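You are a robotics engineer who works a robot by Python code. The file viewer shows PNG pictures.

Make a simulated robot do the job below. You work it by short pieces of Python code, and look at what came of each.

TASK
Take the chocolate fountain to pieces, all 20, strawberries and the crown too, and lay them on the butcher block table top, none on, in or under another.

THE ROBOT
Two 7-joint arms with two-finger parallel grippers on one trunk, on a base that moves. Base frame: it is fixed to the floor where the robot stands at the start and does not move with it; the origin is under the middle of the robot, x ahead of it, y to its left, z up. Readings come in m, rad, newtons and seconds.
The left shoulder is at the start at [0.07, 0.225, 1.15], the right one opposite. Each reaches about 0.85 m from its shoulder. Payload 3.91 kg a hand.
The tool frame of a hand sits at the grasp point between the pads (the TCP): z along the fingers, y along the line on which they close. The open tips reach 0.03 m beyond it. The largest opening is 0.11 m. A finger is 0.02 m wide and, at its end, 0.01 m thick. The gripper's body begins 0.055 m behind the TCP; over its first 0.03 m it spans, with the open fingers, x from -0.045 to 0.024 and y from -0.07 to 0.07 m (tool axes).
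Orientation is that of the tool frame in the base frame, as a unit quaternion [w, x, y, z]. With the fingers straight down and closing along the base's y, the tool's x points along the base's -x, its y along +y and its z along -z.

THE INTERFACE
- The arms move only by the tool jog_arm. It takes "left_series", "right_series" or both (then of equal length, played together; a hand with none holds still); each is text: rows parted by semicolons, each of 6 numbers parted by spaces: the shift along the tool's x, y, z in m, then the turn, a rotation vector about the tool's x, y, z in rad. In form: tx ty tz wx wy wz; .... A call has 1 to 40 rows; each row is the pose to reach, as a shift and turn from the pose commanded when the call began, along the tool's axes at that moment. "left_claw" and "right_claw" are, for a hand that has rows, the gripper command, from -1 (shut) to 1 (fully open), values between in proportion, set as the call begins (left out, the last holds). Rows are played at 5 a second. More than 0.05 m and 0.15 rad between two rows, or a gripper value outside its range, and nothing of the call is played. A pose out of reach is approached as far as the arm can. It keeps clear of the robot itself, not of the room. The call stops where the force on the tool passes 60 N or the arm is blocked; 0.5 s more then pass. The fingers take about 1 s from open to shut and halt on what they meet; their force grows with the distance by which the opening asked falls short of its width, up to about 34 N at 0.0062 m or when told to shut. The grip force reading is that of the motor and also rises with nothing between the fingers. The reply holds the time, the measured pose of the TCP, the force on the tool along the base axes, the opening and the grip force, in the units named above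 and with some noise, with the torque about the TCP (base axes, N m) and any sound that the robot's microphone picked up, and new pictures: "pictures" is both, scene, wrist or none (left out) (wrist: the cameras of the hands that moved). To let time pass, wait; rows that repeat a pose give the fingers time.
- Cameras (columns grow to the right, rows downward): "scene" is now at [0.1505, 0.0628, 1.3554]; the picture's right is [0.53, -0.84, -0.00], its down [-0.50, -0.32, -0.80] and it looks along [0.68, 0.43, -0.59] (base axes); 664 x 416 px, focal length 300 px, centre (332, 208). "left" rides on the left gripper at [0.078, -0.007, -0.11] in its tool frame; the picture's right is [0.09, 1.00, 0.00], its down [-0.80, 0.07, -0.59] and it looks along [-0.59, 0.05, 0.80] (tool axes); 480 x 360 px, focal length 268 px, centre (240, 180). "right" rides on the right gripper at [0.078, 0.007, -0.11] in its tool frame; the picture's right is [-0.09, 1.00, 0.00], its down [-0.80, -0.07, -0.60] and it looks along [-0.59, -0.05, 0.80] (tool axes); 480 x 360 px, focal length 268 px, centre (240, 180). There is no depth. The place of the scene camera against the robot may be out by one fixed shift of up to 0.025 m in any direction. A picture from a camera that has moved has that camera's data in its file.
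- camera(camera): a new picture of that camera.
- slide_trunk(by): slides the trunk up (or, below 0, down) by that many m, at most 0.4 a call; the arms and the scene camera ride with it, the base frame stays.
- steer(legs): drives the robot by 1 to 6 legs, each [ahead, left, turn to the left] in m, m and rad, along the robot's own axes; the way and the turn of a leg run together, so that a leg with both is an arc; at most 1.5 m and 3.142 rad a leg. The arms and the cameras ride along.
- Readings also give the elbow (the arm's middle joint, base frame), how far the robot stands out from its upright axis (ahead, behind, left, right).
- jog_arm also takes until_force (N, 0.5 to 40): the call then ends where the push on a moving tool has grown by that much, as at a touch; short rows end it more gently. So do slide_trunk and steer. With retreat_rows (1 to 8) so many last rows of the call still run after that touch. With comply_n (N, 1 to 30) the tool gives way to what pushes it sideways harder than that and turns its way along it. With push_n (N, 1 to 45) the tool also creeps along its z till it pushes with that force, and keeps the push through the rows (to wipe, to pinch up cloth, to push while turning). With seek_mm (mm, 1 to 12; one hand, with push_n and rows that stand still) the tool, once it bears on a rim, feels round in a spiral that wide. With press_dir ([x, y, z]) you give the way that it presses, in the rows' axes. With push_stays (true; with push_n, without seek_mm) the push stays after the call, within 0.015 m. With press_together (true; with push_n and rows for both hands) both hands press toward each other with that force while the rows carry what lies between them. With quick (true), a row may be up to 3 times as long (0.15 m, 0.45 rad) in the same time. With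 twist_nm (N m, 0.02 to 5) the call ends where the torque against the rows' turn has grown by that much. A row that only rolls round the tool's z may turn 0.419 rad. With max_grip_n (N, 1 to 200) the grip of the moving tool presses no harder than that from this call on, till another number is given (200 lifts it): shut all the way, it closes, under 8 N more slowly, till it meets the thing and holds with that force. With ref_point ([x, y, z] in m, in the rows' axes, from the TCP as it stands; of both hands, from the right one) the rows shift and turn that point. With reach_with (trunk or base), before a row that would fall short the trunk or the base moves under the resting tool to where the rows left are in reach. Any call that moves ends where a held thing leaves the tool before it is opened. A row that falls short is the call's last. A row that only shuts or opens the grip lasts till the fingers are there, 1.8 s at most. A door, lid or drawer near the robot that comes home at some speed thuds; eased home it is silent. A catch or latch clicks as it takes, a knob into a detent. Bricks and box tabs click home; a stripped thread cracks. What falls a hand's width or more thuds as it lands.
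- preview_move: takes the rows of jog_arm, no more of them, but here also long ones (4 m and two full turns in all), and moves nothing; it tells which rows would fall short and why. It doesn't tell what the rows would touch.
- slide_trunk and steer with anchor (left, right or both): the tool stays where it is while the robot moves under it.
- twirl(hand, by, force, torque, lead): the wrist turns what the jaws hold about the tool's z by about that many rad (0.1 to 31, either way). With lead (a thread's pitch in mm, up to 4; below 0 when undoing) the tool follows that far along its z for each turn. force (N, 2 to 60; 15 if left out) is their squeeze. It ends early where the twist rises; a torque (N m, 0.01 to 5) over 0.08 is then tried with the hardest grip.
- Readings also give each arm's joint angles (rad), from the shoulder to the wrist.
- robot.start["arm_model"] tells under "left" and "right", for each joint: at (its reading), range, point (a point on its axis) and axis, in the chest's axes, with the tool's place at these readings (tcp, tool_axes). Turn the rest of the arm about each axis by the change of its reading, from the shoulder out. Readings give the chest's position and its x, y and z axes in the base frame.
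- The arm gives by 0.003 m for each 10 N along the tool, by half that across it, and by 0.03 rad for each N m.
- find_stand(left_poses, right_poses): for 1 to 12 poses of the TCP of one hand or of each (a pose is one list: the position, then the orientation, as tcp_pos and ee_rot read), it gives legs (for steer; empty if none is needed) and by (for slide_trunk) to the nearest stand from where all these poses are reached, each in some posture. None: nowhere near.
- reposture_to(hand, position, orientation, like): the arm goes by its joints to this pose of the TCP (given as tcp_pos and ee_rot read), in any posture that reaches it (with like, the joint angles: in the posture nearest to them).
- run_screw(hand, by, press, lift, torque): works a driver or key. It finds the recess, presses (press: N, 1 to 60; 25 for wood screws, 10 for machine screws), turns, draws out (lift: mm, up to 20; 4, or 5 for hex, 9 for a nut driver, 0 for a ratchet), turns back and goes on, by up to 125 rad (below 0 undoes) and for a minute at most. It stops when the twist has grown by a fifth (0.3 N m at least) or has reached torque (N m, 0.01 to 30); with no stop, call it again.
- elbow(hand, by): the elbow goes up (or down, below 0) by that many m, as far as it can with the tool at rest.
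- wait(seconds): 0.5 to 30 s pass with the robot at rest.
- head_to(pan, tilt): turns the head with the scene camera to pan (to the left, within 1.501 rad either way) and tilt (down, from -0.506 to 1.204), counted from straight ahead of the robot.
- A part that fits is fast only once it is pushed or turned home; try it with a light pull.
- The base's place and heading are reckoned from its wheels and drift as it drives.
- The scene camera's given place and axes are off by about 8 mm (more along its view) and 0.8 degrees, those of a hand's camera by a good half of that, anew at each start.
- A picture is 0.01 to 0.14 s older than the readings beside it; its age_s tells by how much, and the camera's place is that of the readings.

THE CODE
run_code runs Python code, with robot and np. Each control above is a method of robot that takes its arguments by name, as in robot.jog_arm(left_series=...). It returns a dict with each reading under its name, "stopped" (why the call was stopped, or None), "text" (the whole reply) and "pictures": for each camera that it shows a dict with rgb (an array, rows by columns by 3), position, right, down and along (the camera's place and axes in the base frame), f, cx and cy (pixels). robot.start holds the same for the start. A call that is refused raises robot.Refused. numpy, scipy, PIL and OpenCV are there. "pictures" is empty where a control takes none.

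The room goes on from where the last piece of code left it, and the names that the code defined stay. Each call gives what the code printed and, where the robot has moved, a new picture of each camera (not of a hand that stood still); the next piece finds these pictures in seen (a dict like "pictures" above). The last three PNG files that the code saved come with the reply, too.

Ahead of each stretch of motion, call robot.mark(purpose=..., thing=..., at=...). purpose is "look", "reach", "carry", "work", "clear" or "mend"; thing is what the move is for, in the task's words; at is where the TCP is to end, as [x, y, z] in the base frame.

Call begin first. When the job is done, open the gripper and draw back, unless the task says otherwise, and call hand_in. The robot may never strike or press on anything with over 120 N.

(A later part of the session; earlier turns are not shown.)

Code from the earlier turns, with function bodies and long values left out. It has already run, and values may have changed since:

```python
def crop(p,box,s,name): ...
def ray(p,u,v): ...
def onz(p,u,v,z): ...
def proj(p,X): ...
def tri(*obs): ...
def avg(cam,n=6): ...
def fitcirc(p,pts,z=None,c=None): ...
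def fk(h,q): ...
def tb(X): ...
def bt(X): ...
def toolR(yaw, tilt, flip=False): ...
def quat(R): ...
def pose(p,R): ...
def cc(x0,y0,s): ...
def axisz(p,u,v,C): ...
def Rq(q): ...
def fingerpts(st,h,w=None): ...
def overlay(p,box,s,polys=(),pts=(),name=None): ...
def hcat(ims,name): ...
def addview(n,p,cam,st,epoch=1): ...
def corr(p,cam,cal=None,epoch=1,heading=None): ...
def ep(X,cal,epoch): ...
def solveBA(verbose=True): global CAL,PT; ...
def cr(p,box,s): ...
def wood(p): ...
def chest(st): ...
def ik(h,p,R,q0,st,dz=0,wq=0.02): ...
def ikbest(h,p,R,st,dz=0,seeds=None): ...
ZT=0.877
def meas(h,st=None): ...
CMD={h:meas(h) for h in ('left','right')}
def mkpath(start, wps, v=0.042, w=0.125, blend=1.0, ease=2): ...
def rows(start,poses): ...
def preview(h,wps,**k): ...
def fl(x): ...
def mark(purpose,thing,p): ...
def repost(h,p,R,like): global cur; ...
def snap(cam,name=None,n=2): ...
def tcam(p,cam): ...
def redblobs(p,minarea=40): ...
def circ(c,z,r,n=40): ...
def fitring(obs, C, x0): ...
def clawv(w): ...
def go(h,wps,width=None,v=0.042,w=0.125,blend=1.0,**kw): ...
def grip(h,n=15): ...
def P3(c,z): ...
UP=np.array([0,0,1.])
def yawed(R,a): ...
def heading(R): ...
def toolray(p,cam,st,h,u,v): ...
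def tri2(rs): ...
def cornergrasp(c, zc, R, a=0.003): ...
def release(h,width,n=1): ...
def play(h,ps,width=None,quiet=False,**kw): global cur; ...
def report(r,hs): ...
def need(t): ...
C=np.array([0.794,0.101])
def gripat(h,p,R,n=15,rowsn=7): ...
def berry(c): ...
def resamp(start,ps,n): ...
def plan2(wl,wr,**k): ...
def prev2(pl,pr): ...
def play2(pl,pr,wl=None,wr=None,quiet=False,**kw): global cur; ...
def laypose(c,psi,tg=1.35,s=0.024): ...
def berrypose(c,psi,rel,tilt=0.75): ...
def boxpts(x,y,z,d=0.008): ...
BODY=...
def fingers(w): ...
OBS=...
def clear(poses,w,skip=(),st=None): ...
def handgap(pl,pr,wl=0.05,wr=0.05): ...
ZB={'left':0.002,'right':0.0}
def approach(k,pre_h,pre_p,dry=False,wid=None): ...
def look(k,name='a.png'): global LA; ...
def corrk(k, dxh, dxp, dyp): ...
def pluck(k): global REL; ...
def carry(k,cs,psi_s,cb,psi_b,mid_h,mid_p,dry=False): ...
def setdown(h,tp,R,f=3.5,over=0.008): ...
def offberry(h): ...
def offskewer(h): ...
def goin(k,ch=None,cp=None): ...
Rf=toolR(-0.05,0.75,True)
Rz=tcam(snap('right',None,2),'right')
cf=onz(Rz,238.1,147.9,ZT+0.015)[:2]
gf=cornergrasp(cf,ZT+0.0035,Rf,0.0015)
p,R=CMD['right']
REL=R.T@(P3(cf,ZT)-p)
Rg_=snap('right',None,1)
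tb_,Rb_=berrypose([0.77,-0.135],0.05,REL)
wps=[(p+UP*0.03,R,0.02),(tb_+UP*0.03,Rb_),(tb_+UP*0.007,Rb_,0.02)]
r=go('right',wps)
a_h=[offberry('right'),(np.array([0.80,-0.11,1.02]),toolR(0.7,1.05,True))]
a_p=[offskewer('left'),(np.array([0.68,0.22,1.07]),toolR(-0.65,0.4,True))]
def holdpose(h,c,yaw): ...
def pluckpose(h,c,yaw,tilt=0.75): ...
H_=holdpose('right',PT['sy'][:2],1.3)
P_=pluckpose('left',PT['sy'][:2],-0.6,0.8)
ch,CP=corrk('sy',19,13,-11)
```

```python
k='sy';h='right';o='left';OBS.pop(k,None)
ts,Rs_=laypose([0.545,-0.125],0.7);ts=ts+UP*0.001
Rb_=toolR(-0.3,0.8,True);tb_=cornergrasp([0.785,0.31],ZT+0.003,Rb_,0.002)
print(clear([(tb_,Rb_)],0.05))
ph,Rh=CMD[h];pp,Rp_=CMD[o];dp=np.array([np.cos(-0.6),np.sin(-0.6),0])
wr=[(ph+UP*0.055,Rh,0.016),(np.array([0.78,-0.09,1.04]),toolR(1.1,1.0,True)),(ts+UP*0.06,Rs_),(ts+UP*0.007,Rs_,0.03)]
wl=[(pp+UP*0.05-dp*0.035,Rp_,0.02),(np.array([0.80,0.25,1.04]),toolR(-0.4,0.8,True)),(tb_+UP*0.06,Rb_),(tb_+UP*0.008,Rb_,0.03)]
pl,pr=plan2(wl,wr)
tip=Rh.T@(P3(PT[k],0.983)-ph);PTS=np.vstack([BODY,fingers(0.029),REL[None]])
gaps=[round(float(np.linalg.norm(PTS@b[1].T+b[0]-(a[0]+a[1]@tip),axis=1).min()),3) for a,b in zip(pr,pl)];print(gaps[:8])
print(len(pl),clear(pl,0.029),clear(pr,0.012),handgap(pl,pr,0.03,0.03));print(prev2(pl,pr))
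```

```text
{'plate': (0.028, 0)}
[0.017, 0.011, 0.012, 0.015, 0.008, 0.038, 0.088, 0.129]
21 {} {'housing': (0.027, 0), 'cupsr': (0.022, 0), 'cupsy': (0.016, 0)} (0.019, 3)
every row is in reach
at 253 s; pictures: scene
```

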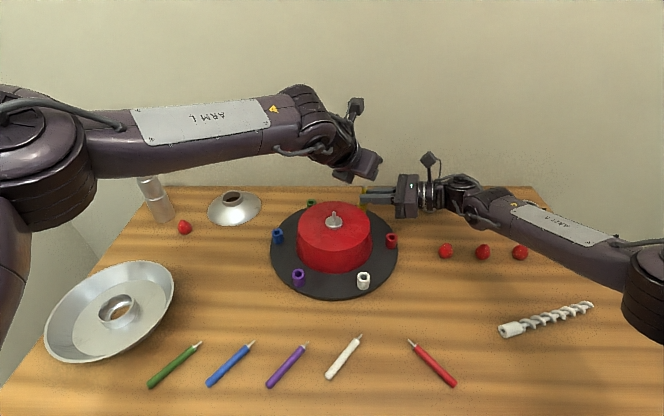

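```python
wr=[(ph+UP*0.055,Rh,0.012),(np.array([0.78,-0.09,1.04]),toolR(1.1,1.0,True)),(ts+UP*0.06,Rs_),(ts+UP*0.007,Rs_,0.03)]
wl=[(pp+UP*0.04+np.array([-0.015,0.05,0]),Rp_,0.035),(np.array([0.80,0.25,1.04]),toolR(-0.4,0.8,True)),(tb_+UP*0.06,Rb_),(tb_+UP*0.008,Rb_,0.03)]
pl=mkpath(CMD['left'],wl,v=0.03);pr=mkpath(CMD['right'],wr);n=max(len(pl),len(pr));print(len(pl),len(pr))
pl=pl+[pl[-1]]*(n-len(pl));pr=resamp(CMD['right'],pr,n)
gaps=[round(float(np.linalg.norm(PTS@b[1].T+b[0]-(a[0]+a[1]@tip),axis=1).min()),3) for a,b in zip(pr,pl)];print(gaps[:8])
hg=handgap(pl,pr,0.03,0.03);print(clear(pl,0.029),clear(pr,0.012),hg)
assert min(gaps)>0.012 and hg[0]>0.025
need(prev2(pl,pr))
mark('carry','yellow skewer and its strawberry',ts)
r=play2(pl,pr);assert r['stopped'] is None
mark('carry','strawberry',tb_);b=setdown('left',tb_,Rb_,f=4);print(tb_)
mark('carry','yellow skewer',ts);a=setdown('right',ts,Rs_,f=4);print(ts)
assert a and b and abs(CMD['left'][0][2]-tb_[2])<0.005 and abs(CMD['right'][0][2]-ts[2])<0.005
mark('clear','yellow skewer and its strawberry',CMD['right'][0]+UP*0.06)
r=play2([CMD['left']],[CMD['right']],wl=0.05,wr=0.034,quiet=True)
```

```text
15 23
[0.02, 0.031, 0.048, 0.063, 0.087, 0.119, 0.163, 0.21]
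{} {'housing': (0.027, 0), 'cupsr': (0.021, 0), 'cupsy': (0.014, 0)} (0.041, 0)
left t=259.0 p [0.7731 0.3129 0.9118] err [-0.6 -0.6 -3.6] [-0.002 -0.     0.002] F [0.3 0.5 0.2] M [ 0.03 -0.   -0.01] w 0.0271 g 12.3 q [ 1.89  1.05 -2.15  1.94 -0.51 -0.36 -1.14]
right t=259.0 p [ 0.5491 -0.1202  0.9154] err [ 0.1  1.4 -2.1] [-0.005 -0.006 -0.009] F [0.  0.1 0.3] M [-0.01 -0.   -0.01] w 0.0107 g 16.0 q [ 2.24  0.69 -2.3   2.15 -1.27  0.4  -0.98]
left t=260.2 p [0.7753 0.3137 0.9083] err [1.7 0.2 8.9] [-0.001 -0.001  0.004] F [0.  0.8 0. ] M [ 0.06 -0.07  0.03] w 0.0271 g 12.7 q [ 1.87  1.04 -2.15  1.93 -0.5  -0.36 -1.15]
  >> stopped in row 4 (left hand): the force on the tool changed by as much as was asked; the commanded pose now lies on the row's line, as far along as the tool got
[0.7737 0.3135 0.9074]
right t=261.4 p [ 0.5482 -0.1204  0.9122] err [-0.8  1.2  9.7] [-0.005 -0.006 -0.009] F [-0.4  1.   0. ] M [-0.    0.07  0.  ] w 0.0107 g 16.3 q [ 2.23  0.69 -2.3   2.15 -1.27  0.39 -0.98]
  >> stopped in row 3 (right hand): the force on the tool changed by as much as was asked; the commanded pose now lies on the row's line, as far along as the tool got
[ 0.549  -0.1216  0.9105]
at 262 s; pictures: scene, right, left
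```

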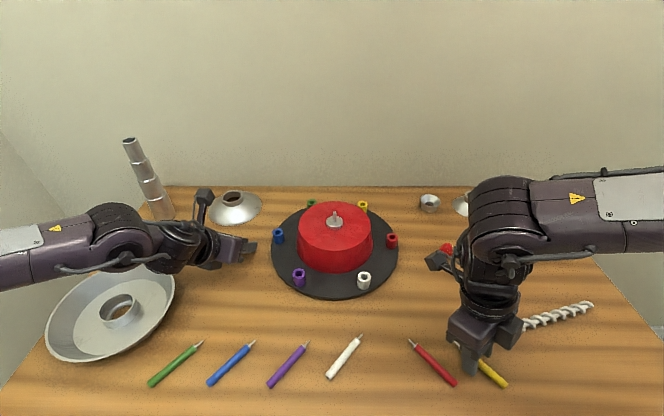

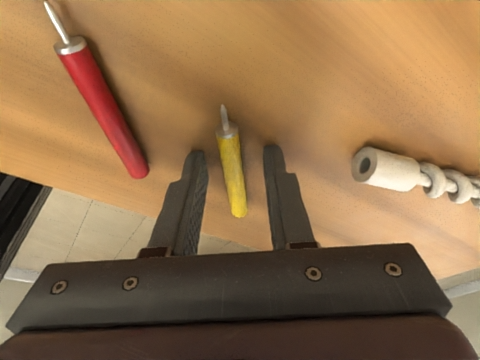

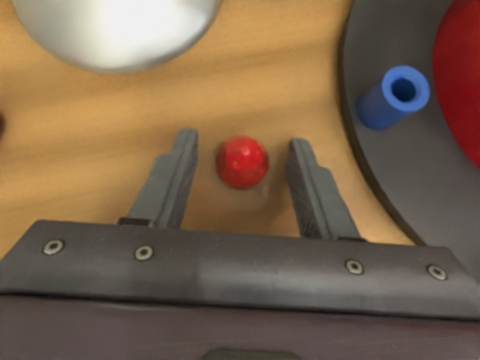

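```python
OBS['berry_sy']=(np.array([0.785,0.31]),.015,.916)
Rn=toolR(-0.55,0.7,True);gn=cornergrasp(C,0.9625,Rn,0.003)
pR,RR=CMD['right']
wl=[offberry('left'),(np.array([0.745,0.23,1.04]),toolR(-0.45,0.72,True)),(gn-Rn[:,2]*0.03+UP*0.003,Rn,0.03)]
wr=[offskewer('right'),(np.array([0.60,-0.24,1.10]),toolR(0.4,0.3,True))]
pl,pr=plan2(wl,wr);print(clear(pl,0.05),clear(pr,0.034),handgap(pl,pr));need(prev2(pl,pr))
mark('reach','base of the fountain',gn)
r=play2(pl,pr);assert r['stopped'] is None
Lp=tcam(snap('left',None,2),'left');Sp=snap('scene',None,4)
overlay(Lp,(165,60,315,240),5,[circ(C,0.957,0.0165),circ(C,0.98,0.003)],name='a.png')
```

```text
{'pin': (0.023, 9), 'berry_sy': (0.009, 0)} {} (0.264, 5)
Traceback (most recent call last):
  File "code77", line 7, in <module>
    pl,pr=plan2(wl,wr);print(clear(pl,0.05),clear(pr,0.034),handgap(pl,pr));need(prev2(pl,pr))
                                                                            ~~~~^^^^^^^^^^^^^^
  File "code23", line 19, in need
    assert t.startswith('every row is in reach'),t
           ~~~~~~~~~~~~^^^^^^^^^^^^^^^^^^^^^^^^^
AssertionError: right hand would fall short: row 10, 11 (row 10: joint 1, 3, 5 at its end (1 is at the shoulder); short by 0.011 m and 0.035 rad; another posture of the arm reaches the last pose; with reach_with the robot looks for a place from which the rows are in reach)
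at 262 s; pictures: scene
```

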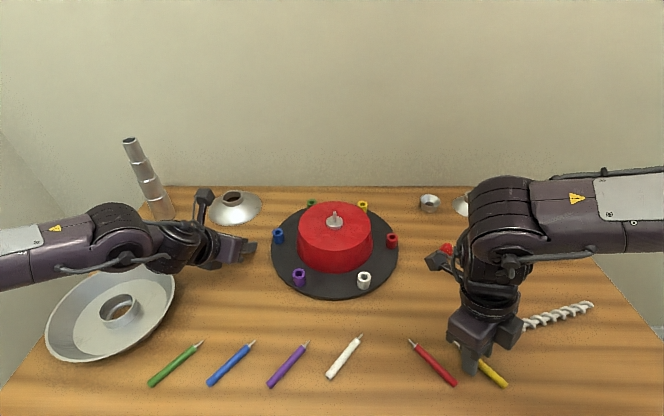

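```python
wr=[offskewer('right'),(np.array([0.66,-0.20,1.10]),toolR(0.5,0.75,True))]
pl,pr=plan2(wl,wr);print(clear(pl,0.05),clear(pr,0.034),handgap(pl,pr));need(prev2(pl,pr))
mark('reach','base of the fountain',gn)
r=play2(pl,pr);assert r['stopped'] is None
Lp=tcam(snap('left',None,2),'left');Sp=snap('scene',None,4)
overlay(Lp,(165,60,315,240),5,[circ(C,0.957,0.0165),circ(C,0.98,0.003)],name='a.png')
```

```text
{'pin': (0.023, 10), 'berry_sy': (0.009, 0)} {} (0.225, 11)
left t=265.6 p [0.7697 0.1145 1.018 ] err [-1.  -0.8  0.9] [0.001 0.002 0.003] F [-0.7 -1.   0.1] M [ 0.03 -0.01  0.  ] w 0.0501 g 0.1 q [ 2.02  0.53 -1.92  1.78 -0.84 -0.11 -0.84]
right t=265.6 p [ 0.6613 -0.2003  1.098 ] err [ 1.3 -0.3 -2. ] [0.002 0.008 0.002] F [ 0.  -0.1 -0.1] M [-0.01  0.04 -0.02] w 0.0334 g 0.1 q [ 2.64  1.52 -2.15  2.16 -1.21  0.18 -1.32]
at 266 s; pictures: scene, right, left, a.png
```

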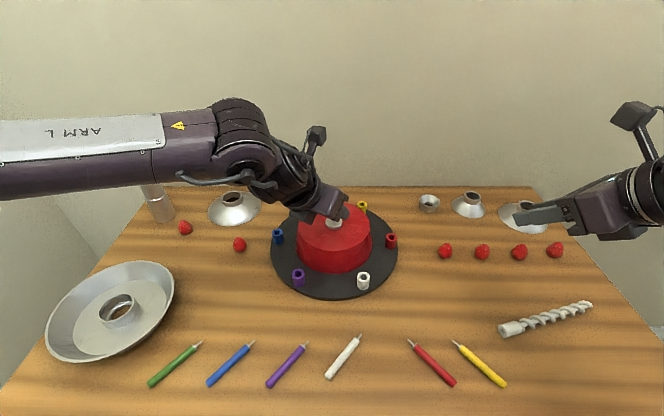

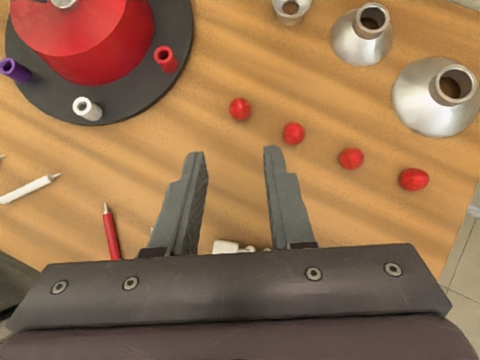

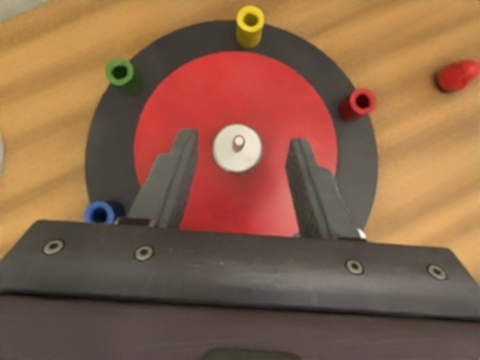

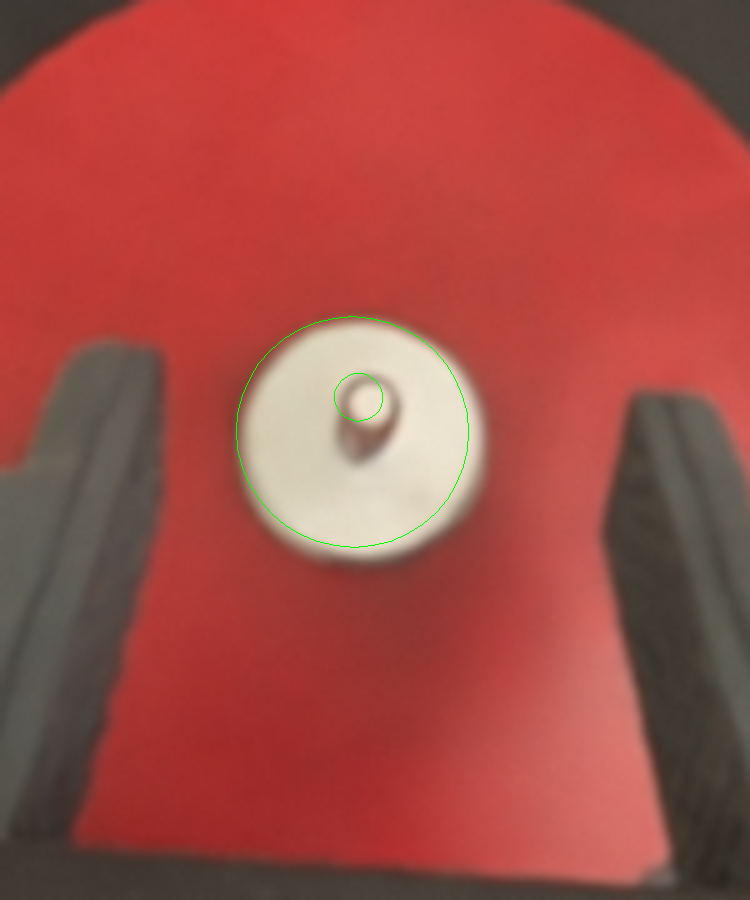

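```python
cpin=onz(Lp,165+368/5,60+404/5,0.981)[:2];print(cpin)
gn=cornergrasp(cpin,0.9655,Rn,0.002)
go('left',[(gn,Rn,0.014)],width=0.03)
mark('work','base of the fountain',gn+UP*0.008)
r=grip('left',30);assert 0.003<r['left_width']<0.011
gm,Rm=CMD['left'];gm=gm.copy()
Sa=snap('scene',None,4);Ra_=snap('right',None,4);La_=snap('left',None,2)
r=go('left',[(gm+UP*0.011,Rm,0.0025)],until_force=18)
Sb=snap('scene',None,4);Rb3=snap('right',None,4);Lb_=snap('left',None,2)
hcat([cr(Ra_,(0,0,200,140),4),cr(Rb3,(0,0,200,140),4)],'a.png')
hcat([cr(Sa,(265,200,405,310),6),cr(Sb,(265,200,405,310),6)],'b.png')
hcat([cr(La_,(40,0,440,240),2),cr(Lb_,(40,0,440,240),2)],'c.png')
```

```text
[0.7925 0.1005]
left t=266.9 p [0.7848 0.1071 0.9928] err [-0.1  1.9 -1.3] [0.001 0.001 0.001] F [-0.6  0.1  0.8] M [ 0.01  0.   -0.01] w 0.0331 g 0.1 q [ 1.96  0.48 -1.94  1.72 -0.8  -0.14 -0.87]
left t=268.0 p [0.7853 0.1058 0.9936] err [ 0.5 -1.3  0.8] [ 0.003 -0.004 -0.001] F [ 2.   1.7 -0.2] M [-0.03 -0.03  0.12] w 0.0076 g 28.1 q [ 1.96  0.48 -1.94  1.72 -0.79 -0.14 -0.87]
left t=270.2 p [0.7843 0.1059 0.9933] err [ -0.9   0.1 -11.3] [ 0.003  0.009 -0.001] F [-1.1  0.5 -6.8] M [0.05 0.18 0.  ] w 0.0076 g 28.0 q [ 1.96  0.48 -1.93  1.71 -0.81 -0.13 -0.87]
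  >> stopped in row 7 (left hand): the force on the tool changed by as much as was asked; the commanded pose now lies on the row's line, as far along as the tool got
at 270 s; pictures: scene, left, a.png, b.png, c.png
```

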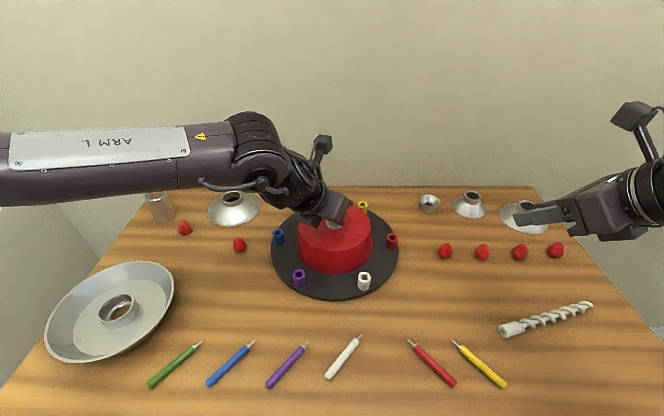

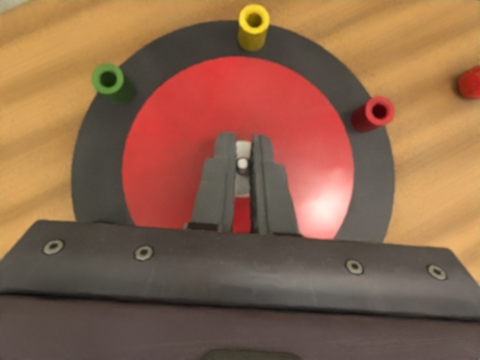

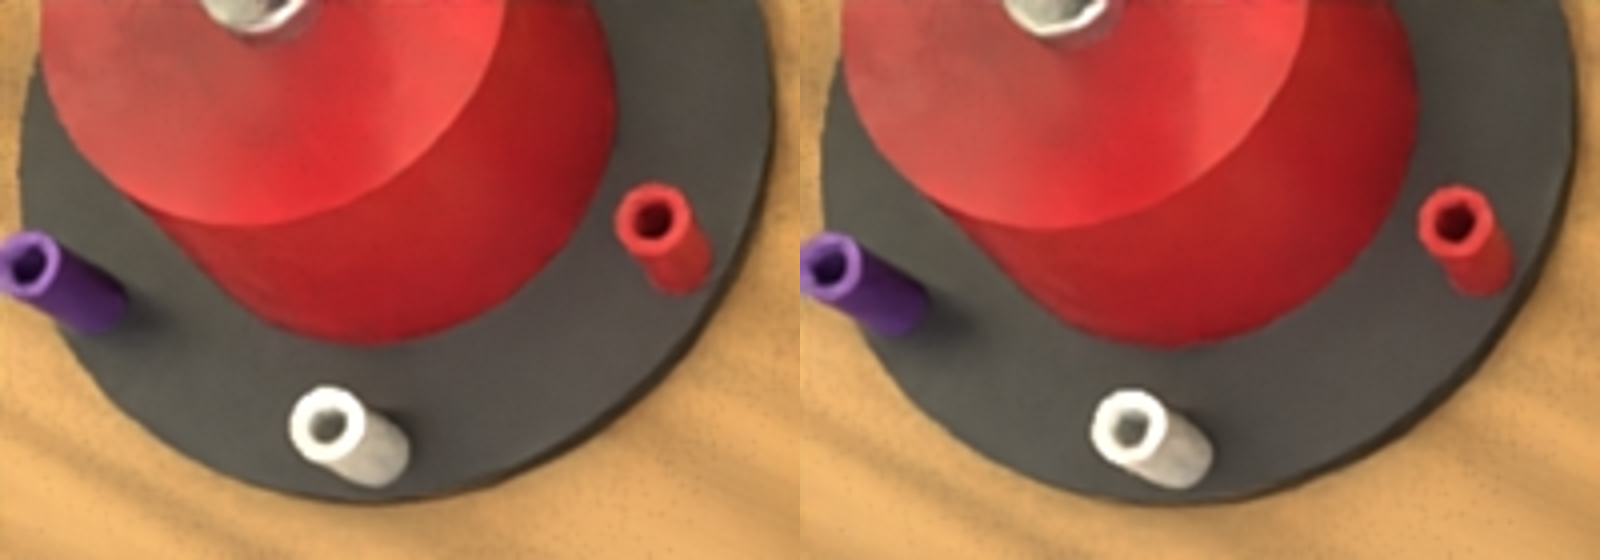

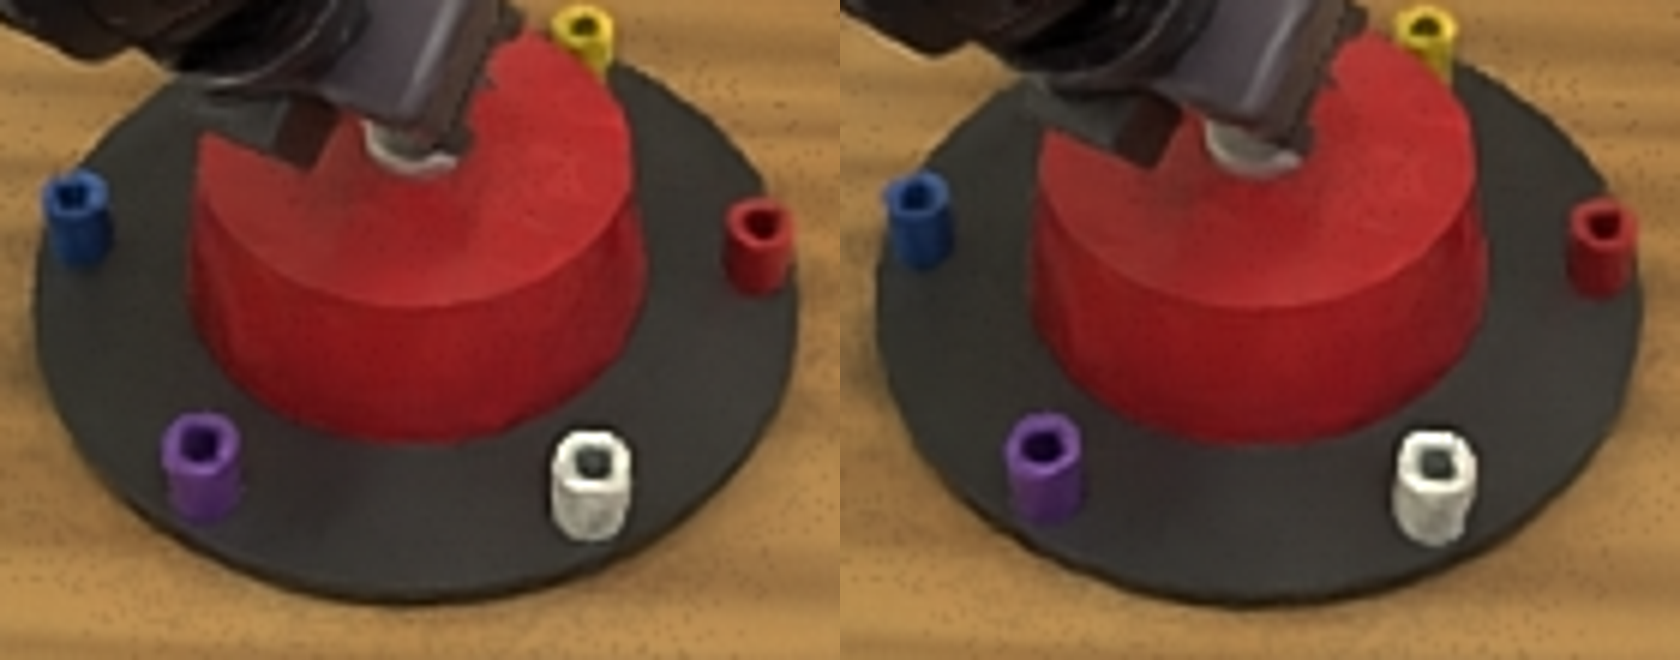

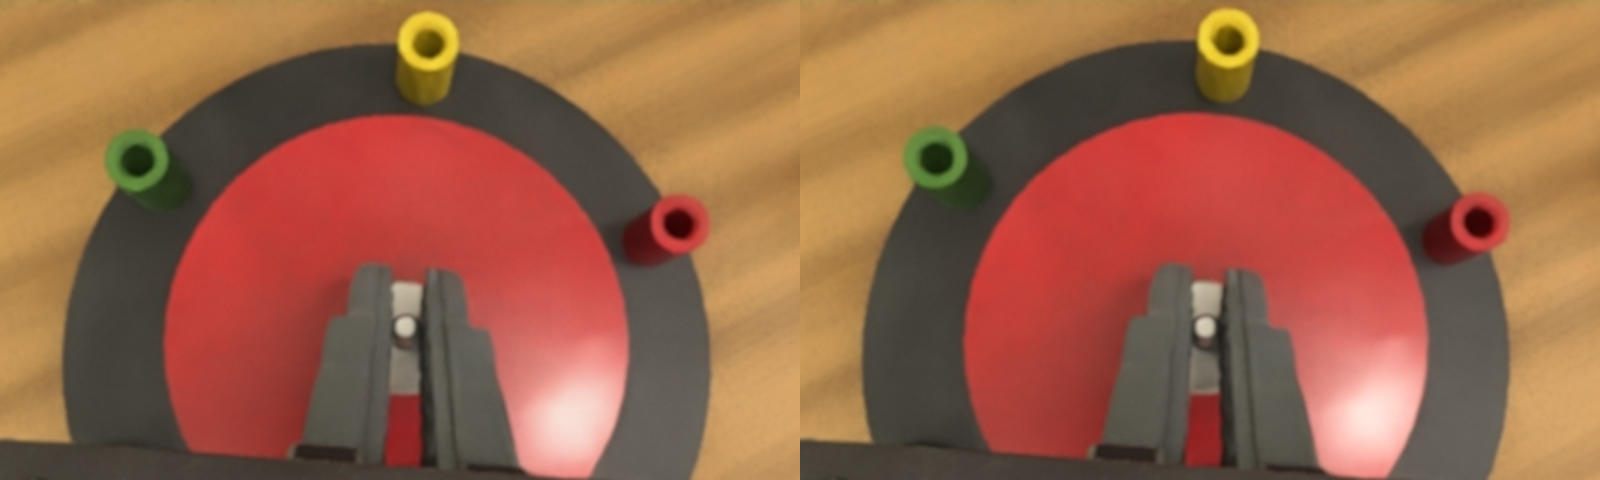

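```python
p,R=CMD['left'];rest=np.array([0.66,0.39,1.10])
mark('clear','base of the fountain',rest)
release('left',0.05)
p,R=CMD['left']
pl,pr=plan2([(p-R[:,2]*0.03+UP*0.03,R,0.028),(rest,toolR(-0.5,0.75,True))],[(CMD['right'][0]+np.array([-0.02,-0.05,0.0]),CMD['right'][1])])
print(clear(pl,0.11));need(preview('left',[(p-R[:,2]*0.03+UP*0.03,R,0.028),(rest,toolR(-0.5,0.75,True))]))
r=play2(pl,[CMD['right']]*len(pl),wl=0.11,wr=0.11)
SF=snap('scene',None,5);LF=snap('left',None,3);RF=snap('right',None,3)
cr(SF,(20,110,664,416),2).save('a.png')
hcat([cr(LF,(0,0,480,260),2),cr(RF,(0,0,480,260),2)],'b.png')
```

```text
{'housing': (0.019, 0)}
left t=275.5 p [0.6615 0.3912 1.0996] err [ 1.5  1.2 -0.4] [-0.007 -0.003 -0.005] F [ 0.7  0.5 -0.1] M [0.02 0.02 0.01] w 0.11 g 0.1 q [ 2.34  1.53 -1.84  2.16 -1.2   0.17 -1.32]
right t=275.5 p [ 0.6615 -0.1995  1.0984] err [0.1 0.8 0.4] [0.006 0.001 0.003] F [-0.9  0.3  0.1] M [-0.02  0.03 -0.03] w 0.1099 g 0.0 q [ 2.64  1.52 -2.14  2.15 -1.21  0.19 -1.32]
at 276 s; pictures: scene, right, left, a.png, b.png
```

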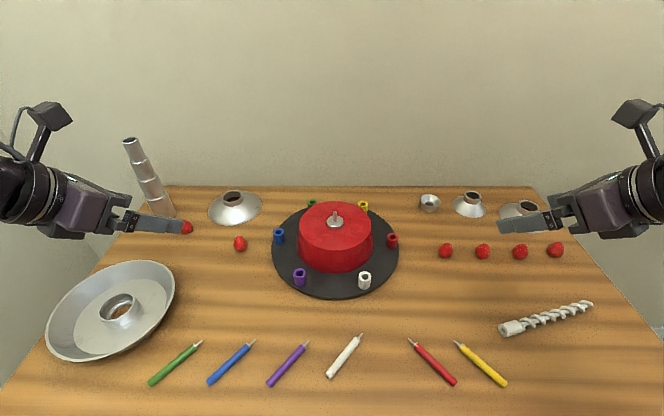

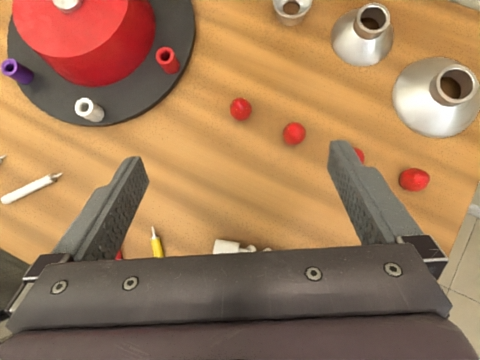

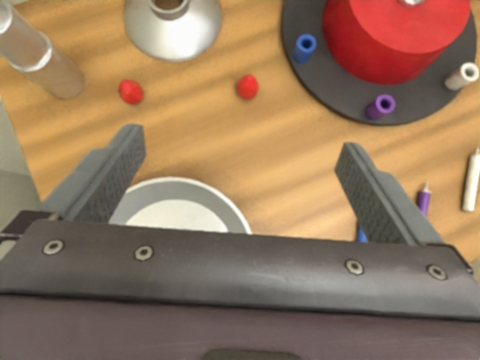

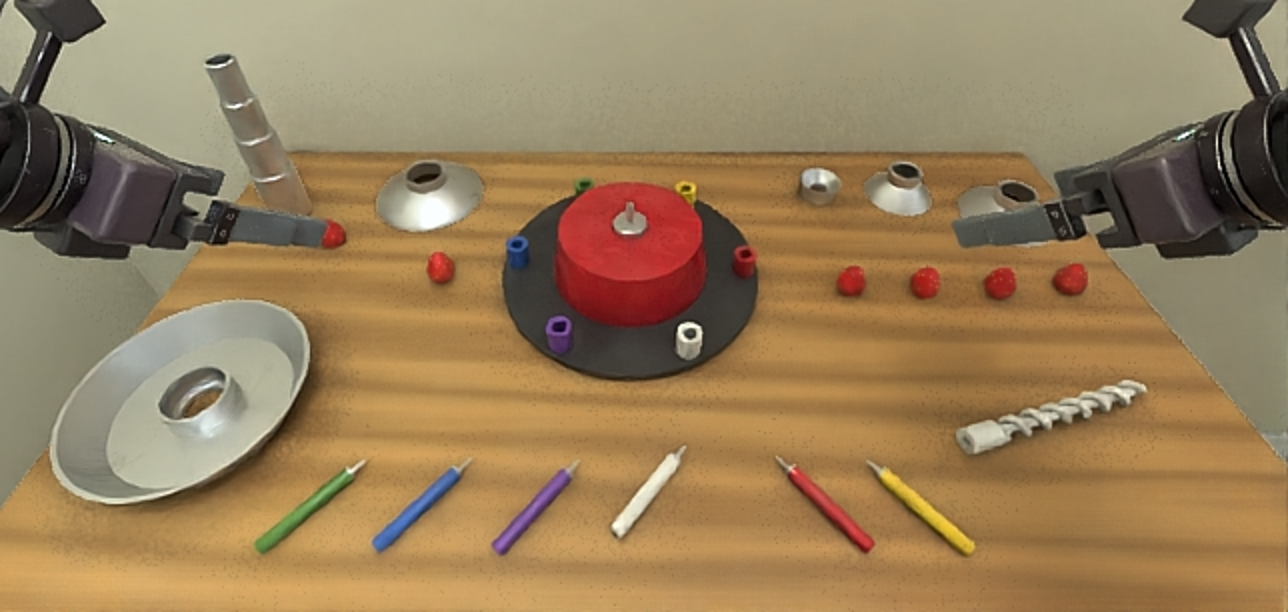

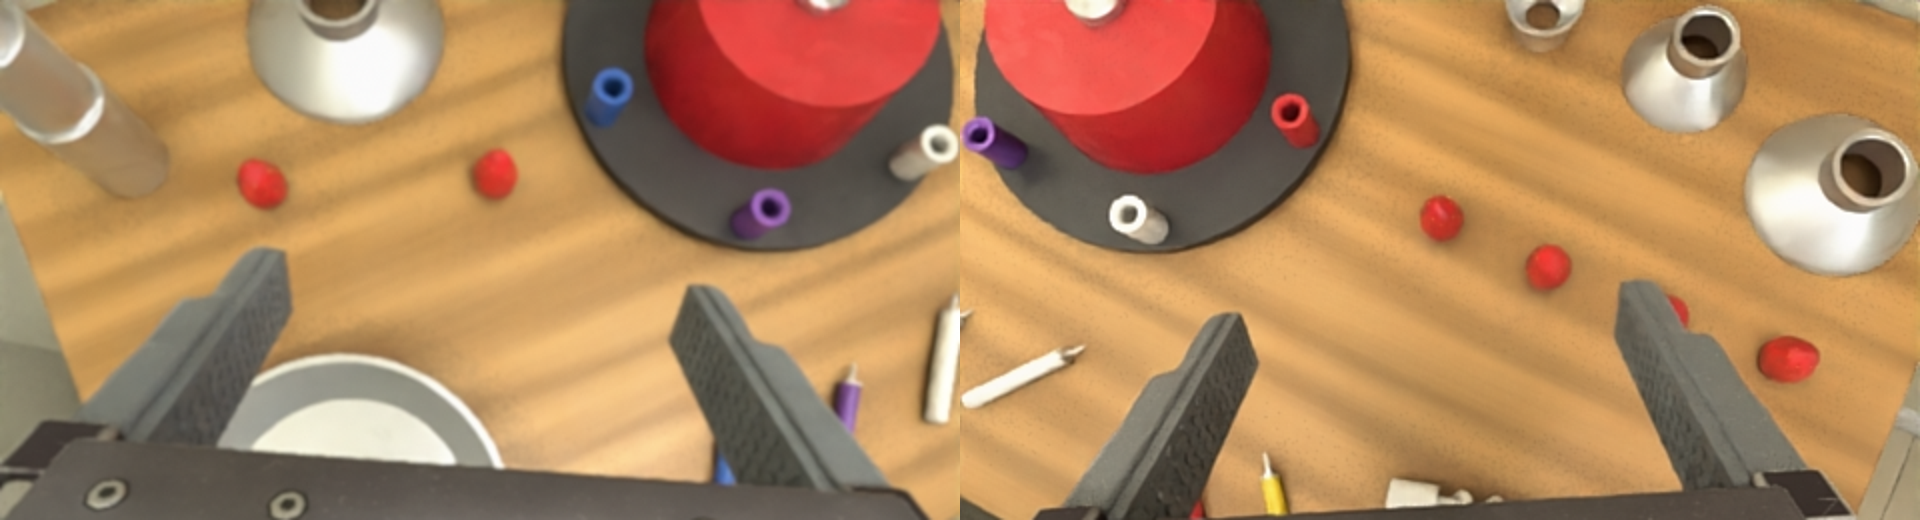

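Request:
hand_in()

```text
Handed in.
```

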